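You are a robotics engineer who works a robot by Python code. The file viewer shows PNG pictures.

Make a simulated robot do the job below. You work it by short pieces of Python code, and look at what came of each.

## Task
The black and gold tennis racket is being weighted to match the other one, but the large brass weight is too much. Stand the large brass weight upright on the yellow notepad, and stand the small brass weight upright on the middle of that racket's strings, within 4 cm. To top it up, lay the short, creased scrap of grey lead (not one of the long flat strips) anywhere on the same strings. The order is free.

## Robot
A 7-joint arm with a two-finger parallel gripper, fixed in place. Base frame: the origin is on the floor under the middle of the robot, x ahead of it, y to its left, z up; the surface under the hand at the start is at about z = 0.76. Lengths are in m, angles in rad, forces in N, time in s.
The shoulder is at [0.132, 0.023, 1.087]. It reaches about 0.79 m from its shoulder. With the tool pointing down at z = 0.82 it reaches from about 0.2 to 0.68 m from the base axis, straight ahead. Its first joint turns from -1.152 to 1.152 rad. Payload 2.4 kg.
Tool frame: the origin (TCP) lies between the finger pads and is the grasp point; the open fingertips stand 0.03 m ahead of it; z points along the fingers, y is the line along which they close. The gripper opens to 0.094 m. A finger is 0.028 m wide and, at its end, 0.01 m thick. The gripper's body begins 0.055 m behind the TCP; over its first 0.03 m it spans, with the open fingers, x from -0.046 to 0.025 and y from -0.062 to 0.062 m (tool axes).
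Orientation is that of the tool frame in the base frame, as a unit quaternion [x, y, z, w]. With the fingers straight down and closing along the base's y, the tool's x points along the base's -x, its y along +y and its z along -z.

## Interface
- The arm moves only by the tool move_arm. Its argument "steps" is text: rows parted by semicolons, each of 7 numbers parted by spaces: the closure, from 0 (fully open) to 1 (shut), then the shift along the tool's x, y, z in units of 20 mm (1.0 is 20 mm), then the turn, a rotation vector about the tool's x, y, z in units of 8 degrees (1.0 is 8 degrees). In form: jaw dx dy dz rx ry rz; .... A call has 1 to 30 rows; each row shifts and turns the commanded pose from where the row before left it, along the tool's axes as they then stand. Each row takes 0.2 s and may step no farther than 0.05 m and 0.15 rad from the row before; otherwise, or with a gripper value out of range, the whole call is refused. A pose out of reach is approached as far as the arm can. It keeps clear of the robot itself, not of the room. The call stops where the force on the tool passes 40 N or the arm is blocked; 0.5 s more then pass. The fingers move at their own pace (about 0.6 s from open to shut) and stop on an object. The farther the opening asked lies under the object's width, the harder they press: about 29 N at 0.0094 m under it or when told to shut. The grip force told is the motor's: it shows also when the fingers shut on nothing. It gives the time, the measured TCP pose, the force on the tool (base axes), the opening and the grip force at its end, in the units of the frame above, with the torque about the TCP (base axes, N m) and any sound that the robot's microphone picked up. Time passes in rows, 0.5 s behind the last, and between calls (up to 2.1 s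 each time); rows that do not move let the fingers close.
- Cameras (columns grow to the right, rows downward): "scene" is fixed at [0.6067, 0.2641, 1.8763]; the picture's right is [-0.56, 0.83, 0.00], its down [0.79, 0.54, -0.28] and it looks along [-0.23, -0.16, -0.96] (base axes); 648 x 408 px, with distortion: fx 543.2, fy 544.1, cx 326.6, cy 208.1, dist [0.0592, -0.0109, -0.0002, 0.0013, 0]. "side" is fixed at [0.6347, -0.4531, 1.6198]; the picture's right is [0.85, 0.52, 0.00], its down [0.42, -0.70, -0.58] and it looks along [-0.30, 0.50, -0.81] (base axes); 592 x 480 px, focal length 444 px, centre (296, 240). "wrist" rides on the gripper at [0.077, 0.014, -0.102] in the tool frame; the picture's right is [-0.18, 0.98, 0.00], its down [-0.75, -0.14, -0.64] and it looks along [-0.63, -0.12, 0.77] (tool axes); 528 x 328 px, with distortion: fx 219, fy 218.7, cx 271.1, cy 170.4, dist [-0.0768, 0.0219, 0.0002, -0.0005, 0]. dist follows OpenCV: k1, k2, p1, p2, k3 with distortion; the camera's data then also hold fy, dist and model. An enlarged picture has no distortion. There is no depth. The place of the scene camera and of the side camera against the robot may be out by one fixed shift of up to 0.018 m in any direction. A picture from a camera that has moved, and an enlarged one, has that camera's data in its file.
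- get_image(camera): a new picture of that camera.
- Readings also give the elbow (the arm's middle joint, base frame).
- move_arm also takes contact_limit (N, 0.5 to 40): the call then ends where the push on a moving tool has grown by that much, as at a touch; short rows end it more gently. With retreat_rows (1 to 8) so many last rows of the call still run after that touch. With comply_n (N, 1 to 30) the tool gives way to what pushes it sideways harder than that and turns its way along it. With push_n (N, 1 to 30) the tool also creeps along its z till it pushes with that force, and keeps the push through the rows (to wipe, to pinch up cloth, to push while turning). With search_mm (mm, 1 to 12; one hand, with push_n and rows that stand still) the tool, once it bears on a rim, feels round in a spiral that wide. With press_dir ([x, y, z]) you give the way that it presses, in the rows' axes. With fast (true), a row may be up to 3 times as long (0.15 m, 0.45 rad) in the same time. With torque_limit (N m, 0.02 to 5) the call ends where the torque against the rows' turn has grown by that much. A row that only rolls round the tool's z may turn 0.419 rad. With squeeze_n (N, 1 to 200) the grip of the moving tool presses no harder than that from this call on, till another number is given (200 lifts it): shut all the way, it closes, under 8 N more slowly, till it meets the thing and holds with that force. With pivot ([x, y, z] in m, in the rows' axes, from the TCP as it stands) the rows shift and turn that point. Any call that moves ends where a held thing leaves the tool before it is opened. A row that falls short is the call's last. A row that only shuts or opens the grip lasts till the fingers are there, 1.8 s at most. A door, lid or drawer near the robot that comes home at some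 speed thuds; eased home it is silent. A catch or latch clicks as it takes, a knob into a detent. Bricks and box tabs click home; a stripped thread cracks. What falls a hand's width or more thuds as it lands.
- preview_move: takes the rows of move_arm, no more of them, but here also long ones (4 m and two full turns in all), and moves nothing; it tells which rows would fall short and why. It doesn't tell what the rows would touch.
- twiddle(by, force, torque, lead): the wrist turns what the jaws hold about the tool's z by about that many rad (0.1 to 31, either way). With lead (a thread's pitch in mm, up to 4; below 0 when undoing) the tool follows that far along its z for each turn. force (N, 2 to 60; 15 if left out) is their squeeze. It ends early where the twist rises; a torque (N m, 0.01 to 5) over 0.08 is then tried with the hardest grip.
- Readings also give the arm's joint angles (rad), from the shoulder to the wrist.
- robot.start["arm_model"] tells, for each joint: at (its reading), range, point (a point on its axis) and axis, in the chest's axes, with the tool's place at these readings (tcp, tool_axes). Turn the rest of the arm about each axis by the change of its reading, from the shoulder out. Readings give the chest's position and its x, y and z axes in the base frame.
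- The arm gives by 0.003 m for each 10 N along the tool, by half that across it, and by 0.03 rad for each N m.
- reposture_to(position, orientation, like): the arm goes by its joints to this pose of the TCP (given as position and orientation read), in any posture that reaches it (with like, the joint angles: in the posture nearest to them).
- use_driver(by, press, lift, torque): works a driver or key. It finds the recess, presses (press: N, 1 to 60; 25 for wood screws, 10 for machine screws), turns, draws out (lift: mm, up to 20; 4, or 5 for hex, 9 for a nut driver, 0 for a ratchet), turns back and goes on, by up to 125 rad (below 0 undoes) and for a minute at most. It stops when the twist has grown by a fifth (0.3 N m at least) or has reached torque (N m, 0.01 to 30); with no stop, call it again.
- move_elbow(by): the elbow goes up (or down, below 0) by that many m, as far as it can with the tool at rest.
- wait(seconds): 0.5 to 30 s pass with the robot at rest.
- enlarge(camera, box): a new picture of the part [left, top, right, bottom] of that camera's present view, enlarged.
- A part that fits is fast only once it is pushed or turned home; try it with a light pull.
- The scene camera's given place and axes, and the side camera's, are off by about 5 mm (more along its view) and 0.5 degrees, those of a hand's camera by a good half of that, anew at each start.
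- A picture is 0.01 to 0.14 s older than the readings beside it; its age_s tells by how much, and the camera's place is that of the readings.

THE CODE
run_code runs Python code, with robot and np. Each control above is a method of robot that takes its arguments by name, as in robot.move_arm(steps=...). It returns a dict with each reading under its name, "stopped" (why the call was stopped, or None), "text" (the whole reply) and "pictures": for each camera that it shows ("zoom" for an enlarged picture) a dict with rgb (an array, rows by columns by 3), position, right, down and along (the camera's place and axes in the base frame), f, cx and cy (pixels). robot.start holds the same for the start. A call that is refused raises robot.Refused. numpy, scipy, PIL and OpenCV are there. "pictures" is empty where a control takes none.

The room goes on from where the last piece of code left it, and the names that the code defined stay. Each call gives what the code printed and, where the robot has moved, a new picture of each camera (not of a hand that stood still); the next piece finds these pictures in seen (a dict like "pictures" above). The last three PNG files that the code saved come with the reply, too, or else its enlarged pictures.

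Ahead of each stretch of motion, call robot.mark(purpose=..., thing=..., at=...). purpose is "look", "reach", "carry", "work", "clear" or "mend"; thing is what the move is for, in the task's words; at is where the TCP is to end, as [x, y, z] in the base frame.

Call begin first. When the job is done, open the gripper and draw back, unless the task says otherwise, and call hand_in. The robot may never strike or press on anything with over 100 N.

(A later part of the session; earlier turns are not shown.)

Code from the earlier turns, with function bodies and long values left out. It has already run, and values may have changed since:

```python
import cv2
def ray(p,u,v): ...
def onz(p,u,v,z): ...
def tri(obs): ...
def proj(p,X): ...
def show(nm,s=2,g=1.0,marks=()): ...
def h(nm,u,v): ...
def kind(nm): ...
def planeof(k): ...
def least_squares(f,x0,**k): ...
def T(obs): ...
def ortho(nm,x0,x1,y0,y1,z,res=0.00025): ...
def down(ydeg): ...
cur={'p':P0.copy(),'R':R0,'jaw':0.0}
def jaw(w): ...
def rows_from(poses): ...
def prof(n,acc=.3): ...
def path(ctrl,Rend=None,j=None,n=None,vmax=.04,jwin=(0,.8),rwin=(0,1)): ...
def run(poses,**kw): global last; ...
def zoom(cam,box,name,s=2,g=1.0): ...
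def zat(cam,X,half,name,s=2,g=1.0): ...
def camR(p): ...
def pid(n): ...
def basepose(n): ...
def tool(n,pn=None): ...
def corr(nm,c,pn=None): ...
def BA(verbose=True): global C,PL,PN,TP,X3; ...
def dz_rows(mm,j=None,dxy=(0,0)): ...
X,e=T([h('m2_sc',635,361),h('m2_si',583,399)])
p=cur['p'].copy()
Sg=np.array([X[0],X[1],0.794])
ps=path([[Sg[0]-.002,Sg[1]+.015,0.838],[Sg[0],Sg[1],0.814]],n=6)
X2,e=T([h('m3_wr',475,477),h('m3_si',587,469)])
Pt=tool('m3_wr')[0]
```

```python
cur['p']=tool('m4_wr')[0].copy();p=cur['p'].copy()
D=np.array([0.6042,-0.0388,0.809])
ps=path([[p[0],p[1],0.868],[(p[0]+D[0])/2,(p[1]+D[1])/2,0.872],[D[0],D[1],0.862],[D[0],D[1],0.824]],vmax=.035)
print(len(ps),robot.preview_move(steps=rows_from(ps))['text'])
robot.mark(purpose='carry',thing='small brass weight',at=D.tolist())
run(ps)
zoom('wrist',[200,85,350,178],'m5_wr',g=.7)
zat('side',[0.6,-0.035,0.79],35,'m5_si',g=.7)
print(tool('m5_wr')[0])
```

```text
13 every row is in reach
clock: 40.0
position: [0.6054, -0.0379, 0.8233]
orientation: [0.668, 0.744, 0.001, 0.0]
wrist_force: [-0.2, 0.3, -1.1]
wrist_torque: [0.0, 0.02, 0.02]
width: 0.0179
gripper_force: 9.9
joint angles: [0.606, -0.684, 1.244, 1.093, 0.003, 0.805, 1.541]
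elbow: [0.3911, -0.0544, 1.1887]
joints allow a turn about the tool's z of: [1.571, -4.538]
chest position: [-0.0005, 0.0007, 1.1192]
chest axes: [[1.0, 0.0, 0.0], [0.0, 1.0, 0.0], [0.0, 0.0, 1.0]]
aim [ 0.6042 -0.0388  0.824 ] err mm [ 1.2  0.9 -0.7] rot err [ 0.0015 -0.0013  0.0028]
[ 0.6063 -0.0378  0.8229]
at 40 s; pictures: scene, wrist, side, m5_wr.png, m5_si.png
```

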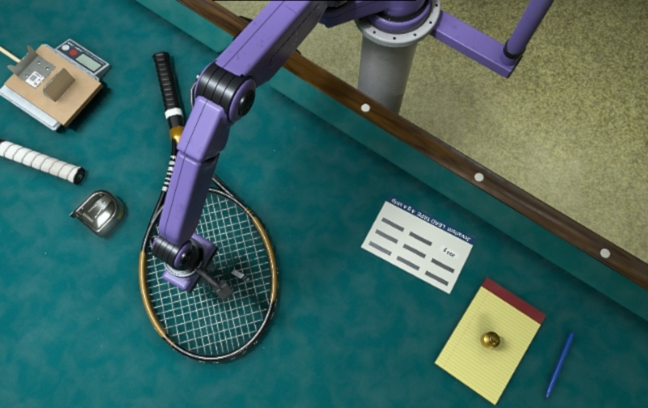

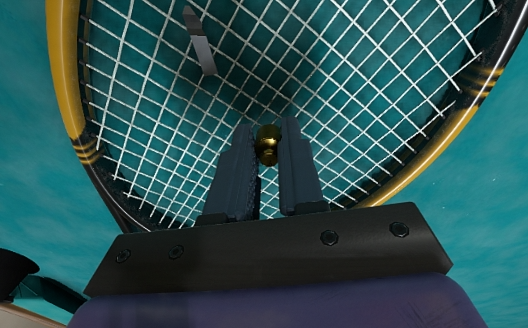

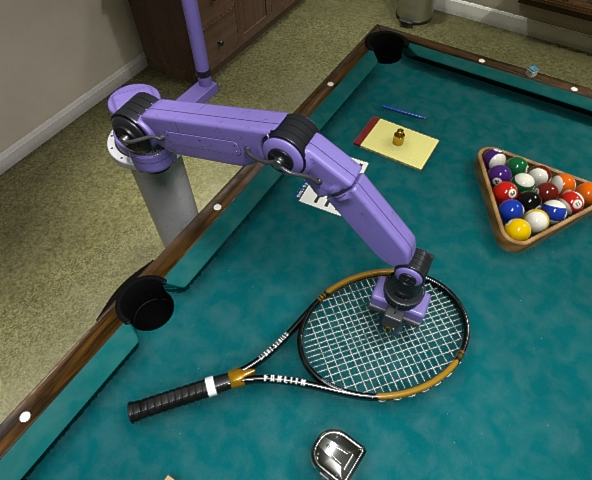

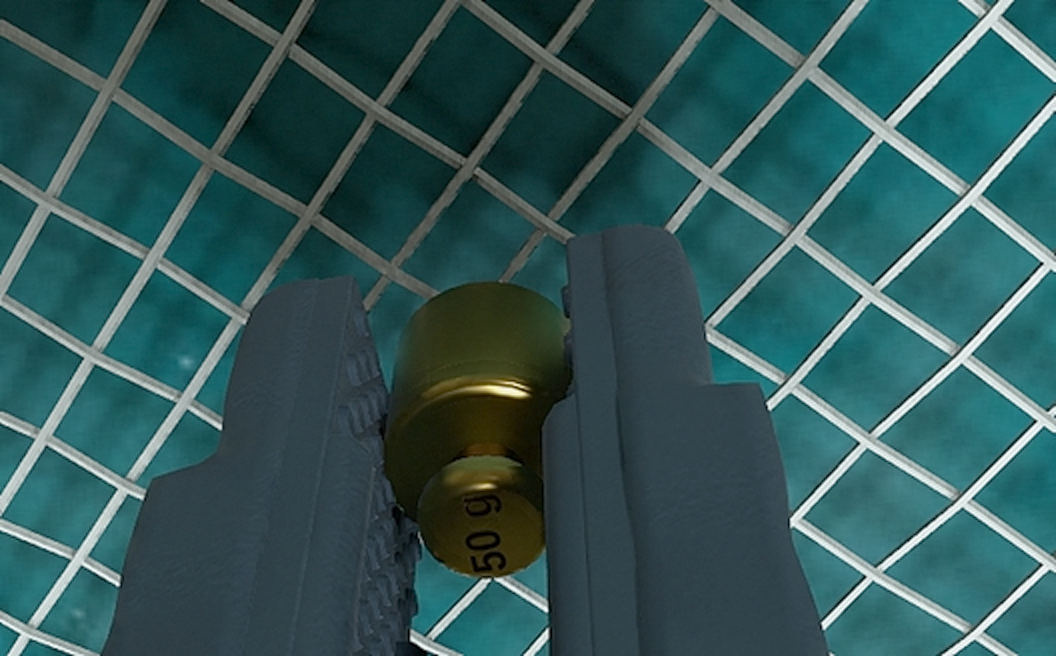

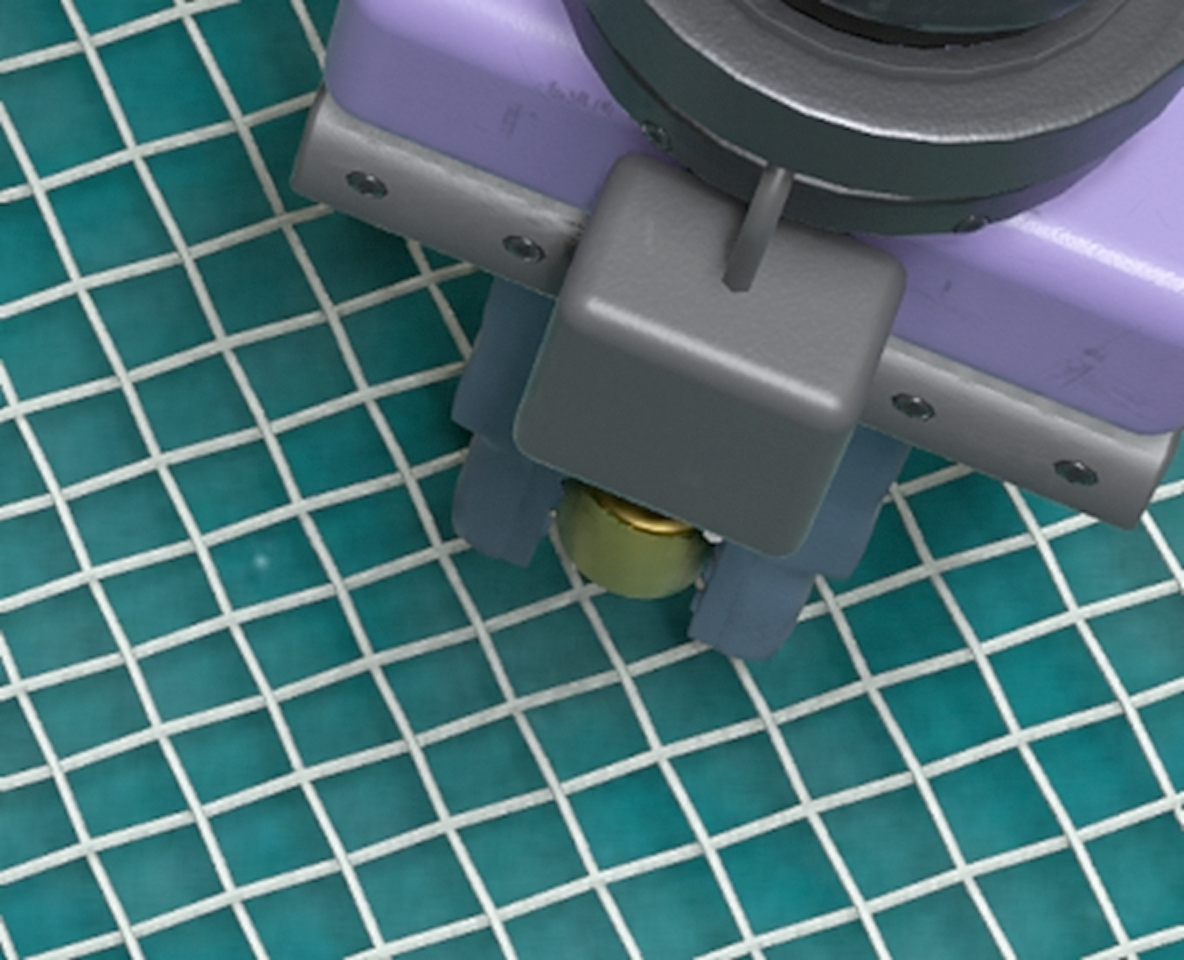

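```python
Pt=tool('m5_wr')[0]
top=onz(corr('m5_wr',C),483/2,532/2,Pt[2]-.0064);print(top)
dxy=np.clip(D[:2]-top[:2],-.003,.003);print(dxy)
r=run(dz_rows([-4,-3.5,-2,-1.2,-.8]+[-.6]*11,dxy=dxy),contact_limit=2.0)
zoom('wrist',[200,85,350,178],'m6_wr',g=.7)
zat('side',[0.6,-0.035,0.79],35,'m6_si',g=.7)
print(tool('m6_wr')[0])
```

```text
[ 0.6062 -0.0379  0.8165]
[-0.002  -0.0009]
clock: 43.2
position: [0.6017, -0.0402, 0.81]
orientation: [0.668, 0.744, 0.001, 0.0]
wrist_force: [0.5, 0.0, 0.8]
wrist_torque: [0.02, 0.02, 0.0]
width: 0.0179
gripper_force: 10.6
joint angles: [0.604, -0.677, 1.272, 1.094, 0.003, 0.773, 1.536]
elbow: [0.3949, -0.0555, 1.1799]
joints allow a turn about the tool's z of: [1.571, -4.538]
chest position: [-0.0005, 0.0007, 1.1192]
chest axes: [[1.0, 0.0, 0.0], [0.0, 1.0, 0.0], [0.0, 0.0, 1.0]]
stopped in row 13: the force on the tool changed by as much as was asked; the commanded pose now lies on the row's line, as far along as the tool got
aim [ 0.6022 -0.0397  0.8059] err mm [-0.5284 -0.4519  4.1   ] rot err [ 0.0015 -0.0013  0.0028]
[ 0.6017 -0.0398  0.8091]
at 43 s; pictures: scene, wrist, side, m6_wr.png, m6_si.png
```

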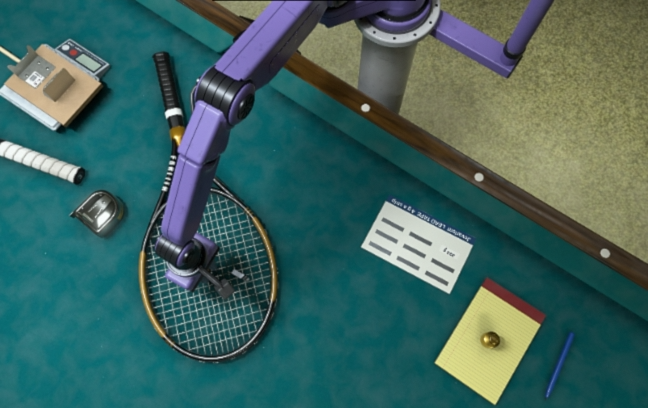

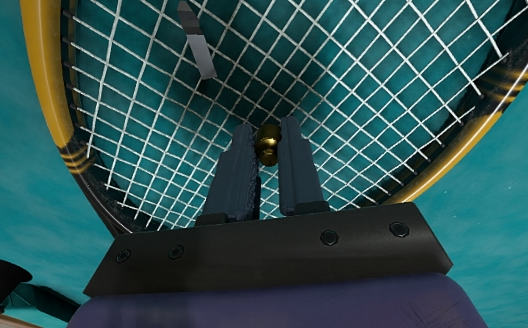

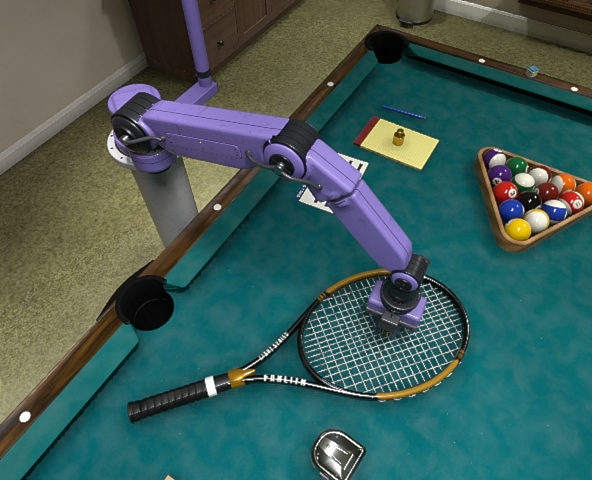

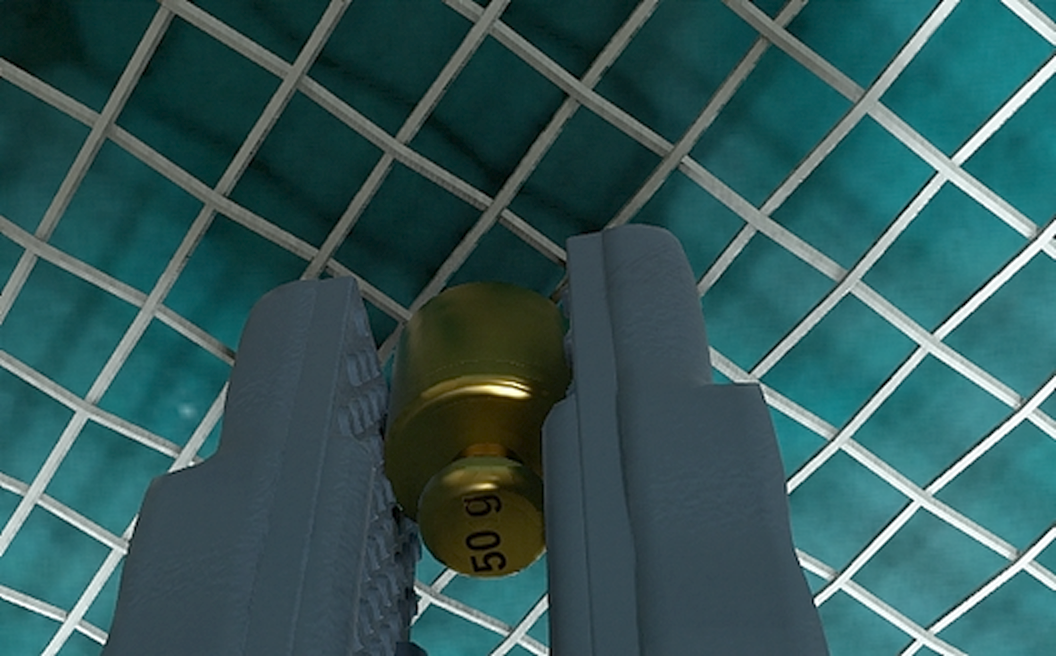

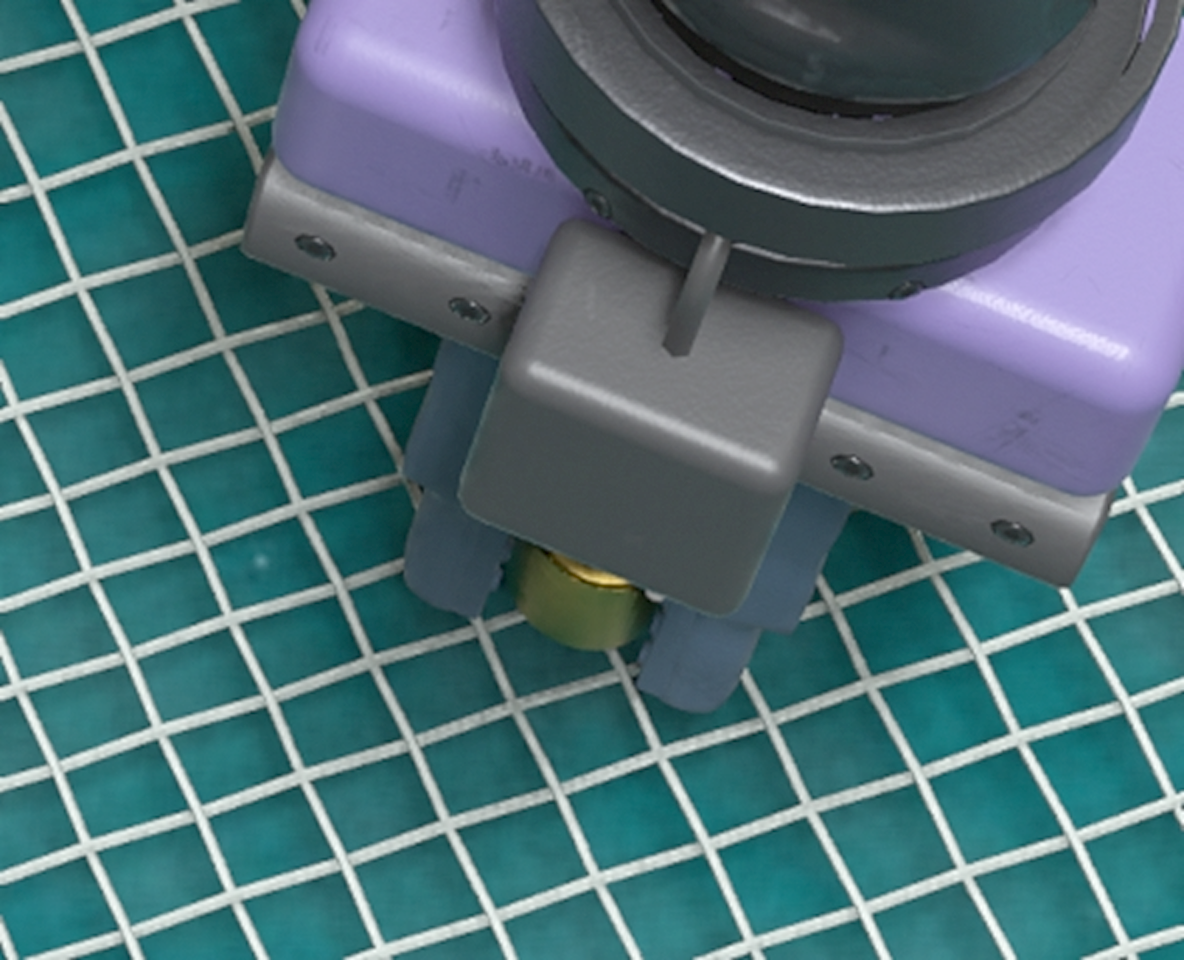

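```python
cur['p']=tool('m6_wr')[0].copy();p=cur['p'].copy();E=[0.49,0.03,0.97]
robot.mark(purpose='clear',thing='small brass weight',at=E)
run([(p,cur['R'],jaw(0.036))])
run(path([[p[0],p[1],0.85],[p[0],p[1],0.92],E],j=0.0,jwin=(.15,.8),n=10))
zat('side',[0.59,-0.02,0.78],42,'f1_si')
zoom('side',[285,255,480,410],'f2_si')
zat('scene',[0.398,0.492,0.78],90,'f3_sc')
```

```text
clock: 44.0
position: [0.6014, -0.0399, 0.8101]
orientation: [0.668, 0.744, 0.001, 0.0]
wrist_force: [-0.1, -0.2, 0.2]
mean force: [-0.04, 0.15, 0.54]
wrist_torque: [-0.01, -0.03, -0.02]
width: 0.036
gripper_force: 0.1
joint angles: [0.604, -0.679, 1.272, 1.096, 0.003, 0.773, 1.538]
elbow: [0.3949, -0.0555, 1.1799]
joints allow a turn about the tool's z of: [1.571, -4.538]
chest position: [-0.0005, 0.0007, 1.1192]
chest axes: [[1.0, 0.0, 0.0], [0.0, 1.0, 0.0], [0.0, 0.0, 1.0]]
aim [ 0.6017 -0.0398  0.8091] err mm [-0.3339 -0.12    1.0262] rot err [ 0.0015 -0.0013  0.0028]
clock: 46.4
position: [0.491, 0.0285, 0.9696]
orientation: [0.669, 0.743, 0.002, 0.003]
wrist_force: [-0.6, -0.6, -0.1]
wrist_torque: [-0.05, -0.04, 0.0]
width: 0.0928
gripper_force: 0.1
joint angles: [0.714, -1.007, 0.639, 1.71, -0.003, 0.785, 1.763]
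elbow: [0.2868, -0.0305, 1.3376]
joints allow a turn about the tool's z of: [1.222, -4.712]
chest position: [-0.0005, 0.0007, 1.1192]
chest axes: [[1.0, 0.0, 0.0], [0.0, 1.0, 0.0], [0.0, 0.0, 1.0]]
aim [0.49 0.03 0.97] err mm [ 1.  -1.5 -0.4] rot err [-0.001  -0.0071  0.    ]
at 46 s; pictures: scene, wrist, side, f1_si.png, f2_si.png, f3_sc.png
```

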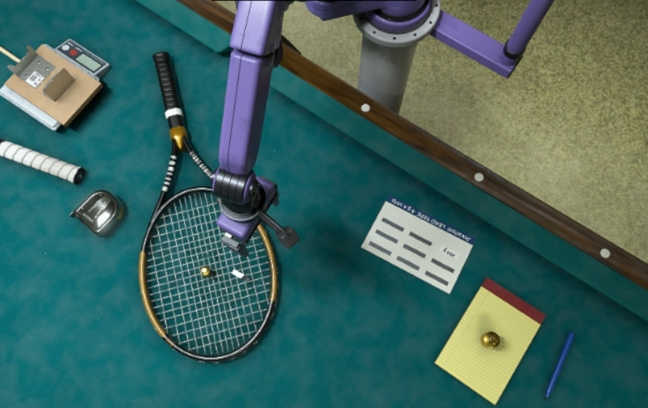

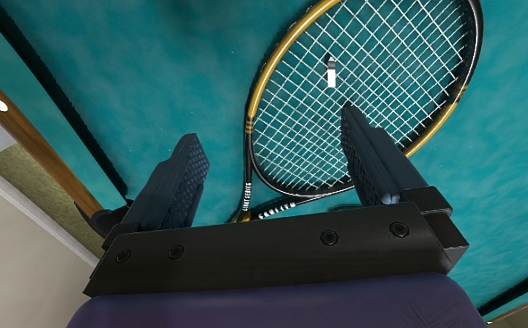

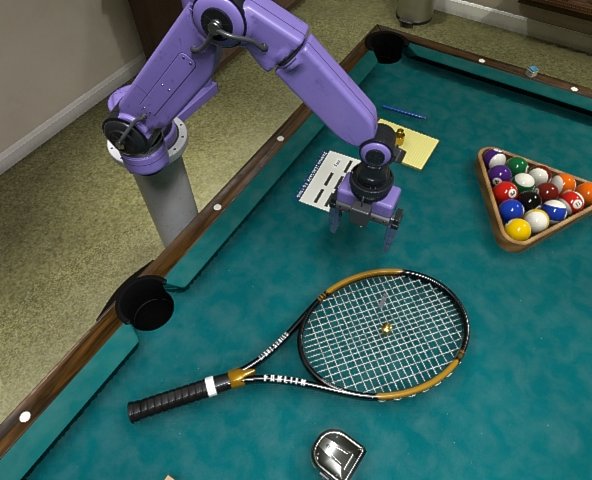

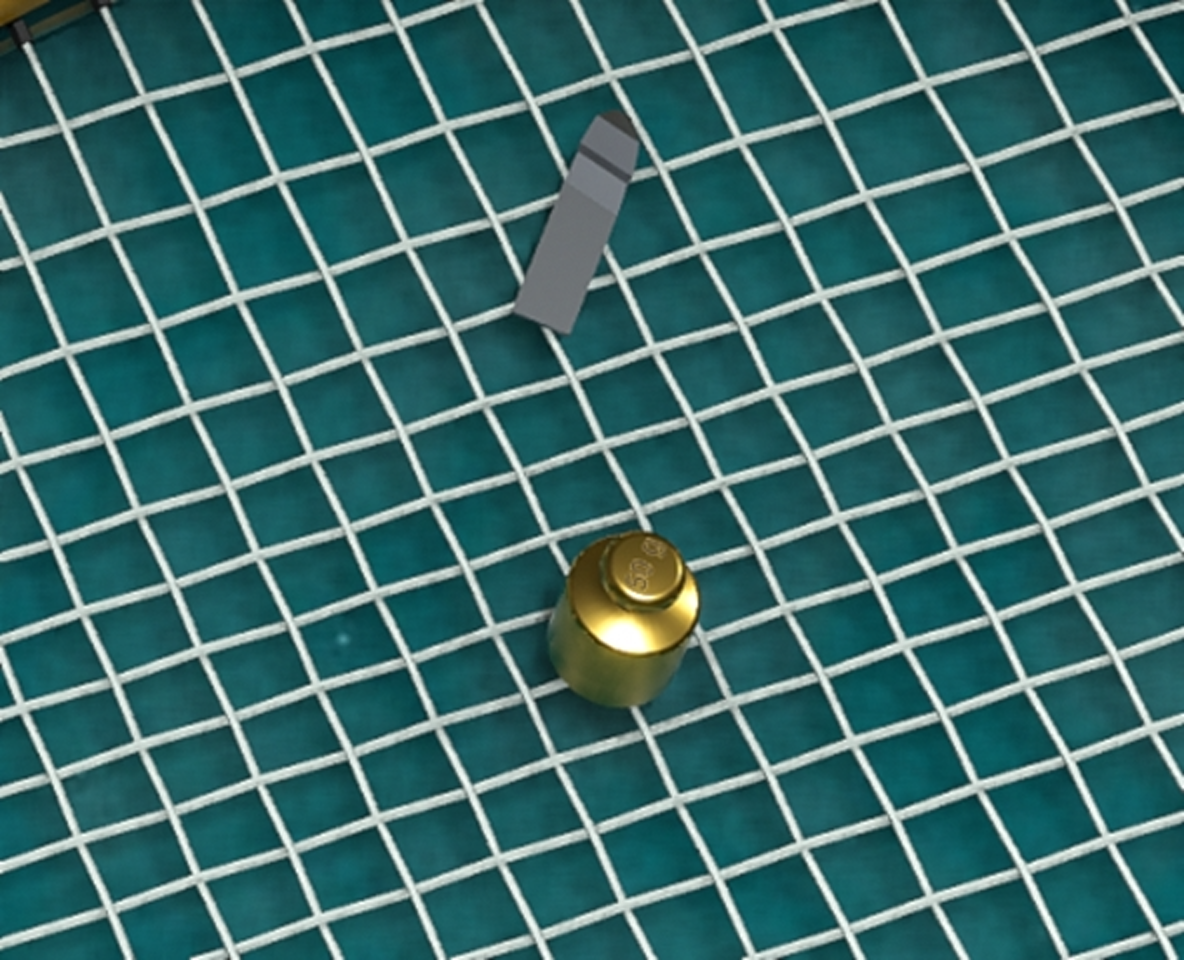

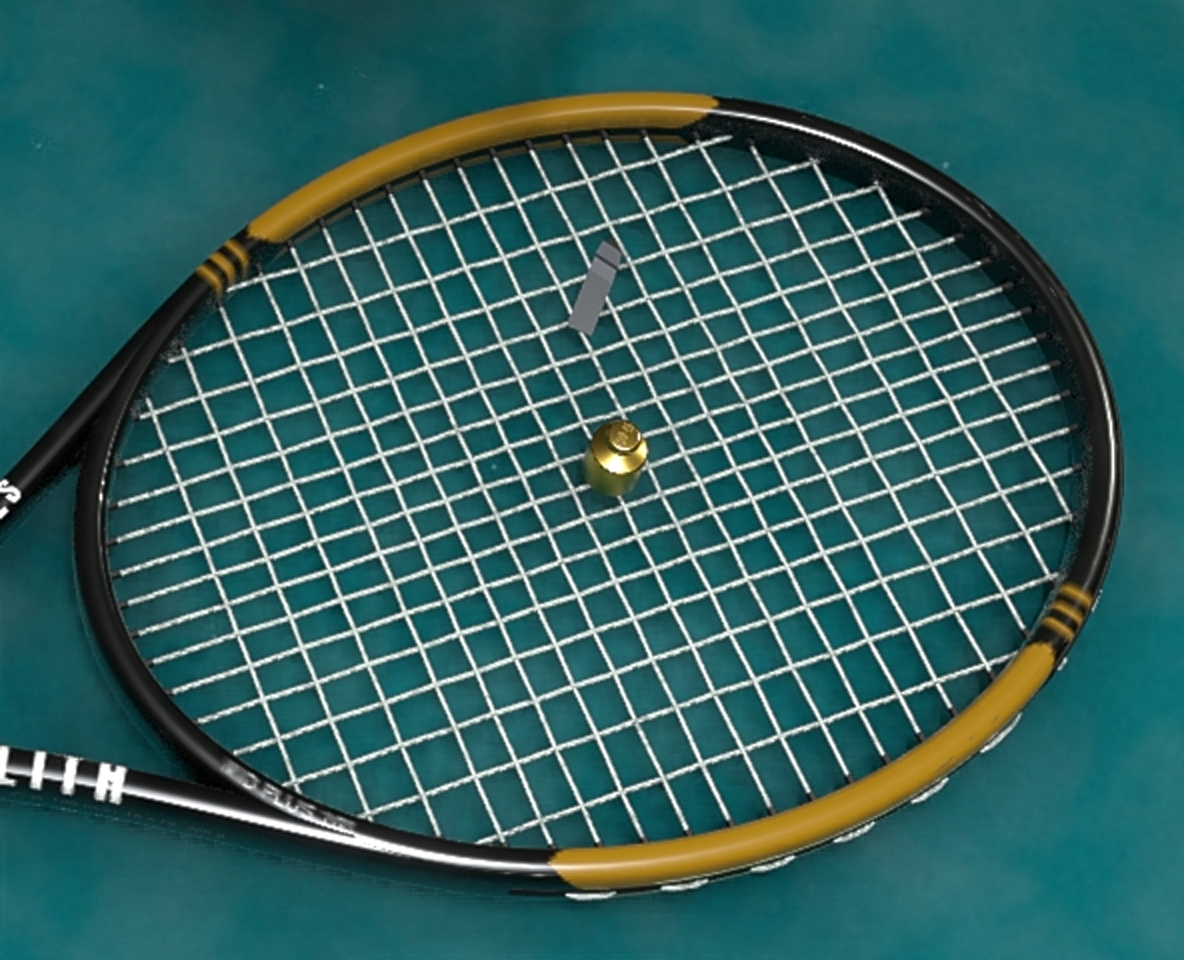

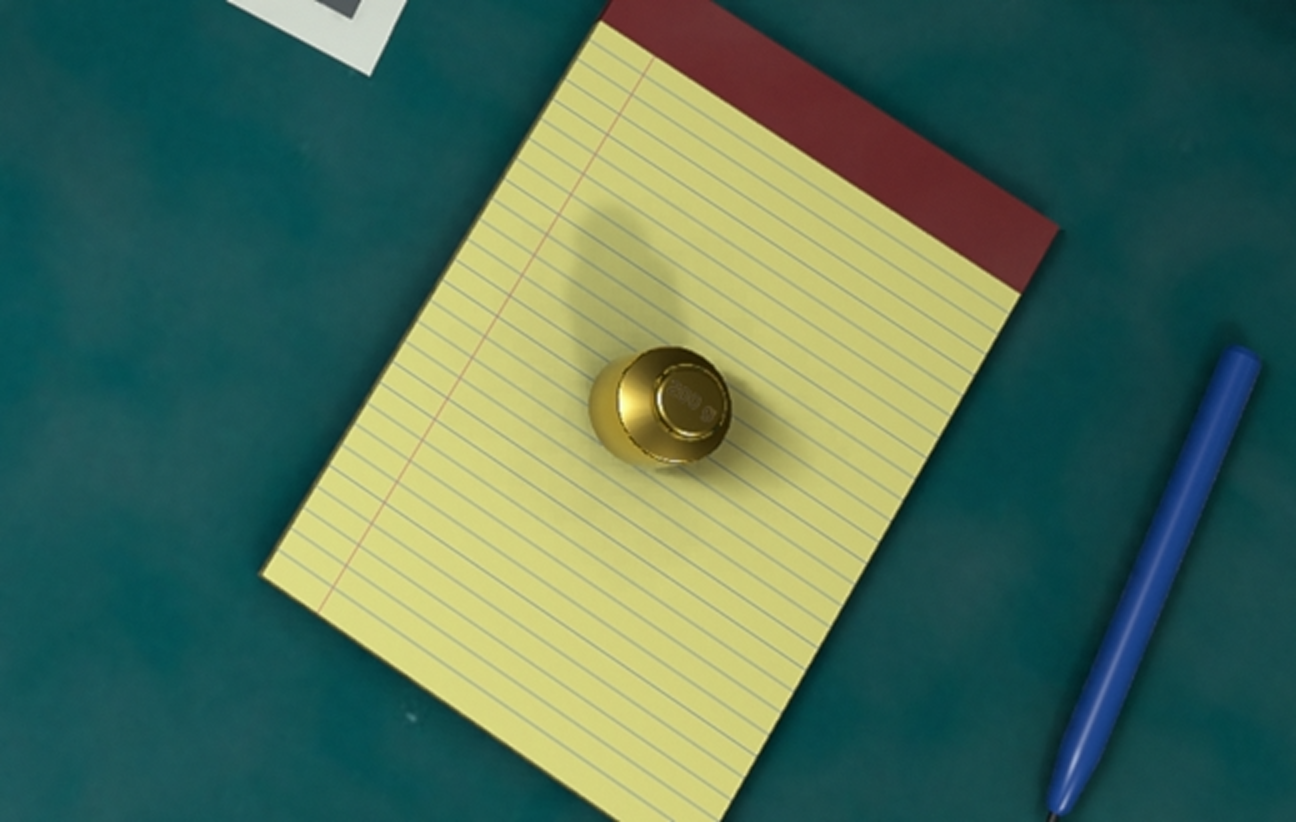

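```python
ends=[(293,249),(390,194),(495,155),(605,138),(752,146),(880,184),(985,262),(1052,338),(1078,460),(1060,578),(990,672),(885,760),(770,808),(645,838),(500,843),(370,820),(240,752),(152,663),(119,573),(124,462),(172,361)]
Q=np.array([onz(corr('f2_si',C),u/2,v/2,.774)[:2] for u,v in ends])
el=cv2.fitEllipse((Q*1000).astype('f4'));print(el)
w=onz(corr('f1_si',C),645/2,564/2,.8025);print(w,np.linalg.norm(w[:2]*1000-el[0]),'mm from the middle')
```

```text
((600.3292846679688, -37.846744537353516), (242.78631591796875, 333.982177734375), 139.12307739257812)
[ 0.6031 -0.0384  0.8025] 2.8388632761986368 mm from the middle
at 46 s; pictures: none, as the robot has not moved
```

Request:
hand_in()

```text
Handed in.
```

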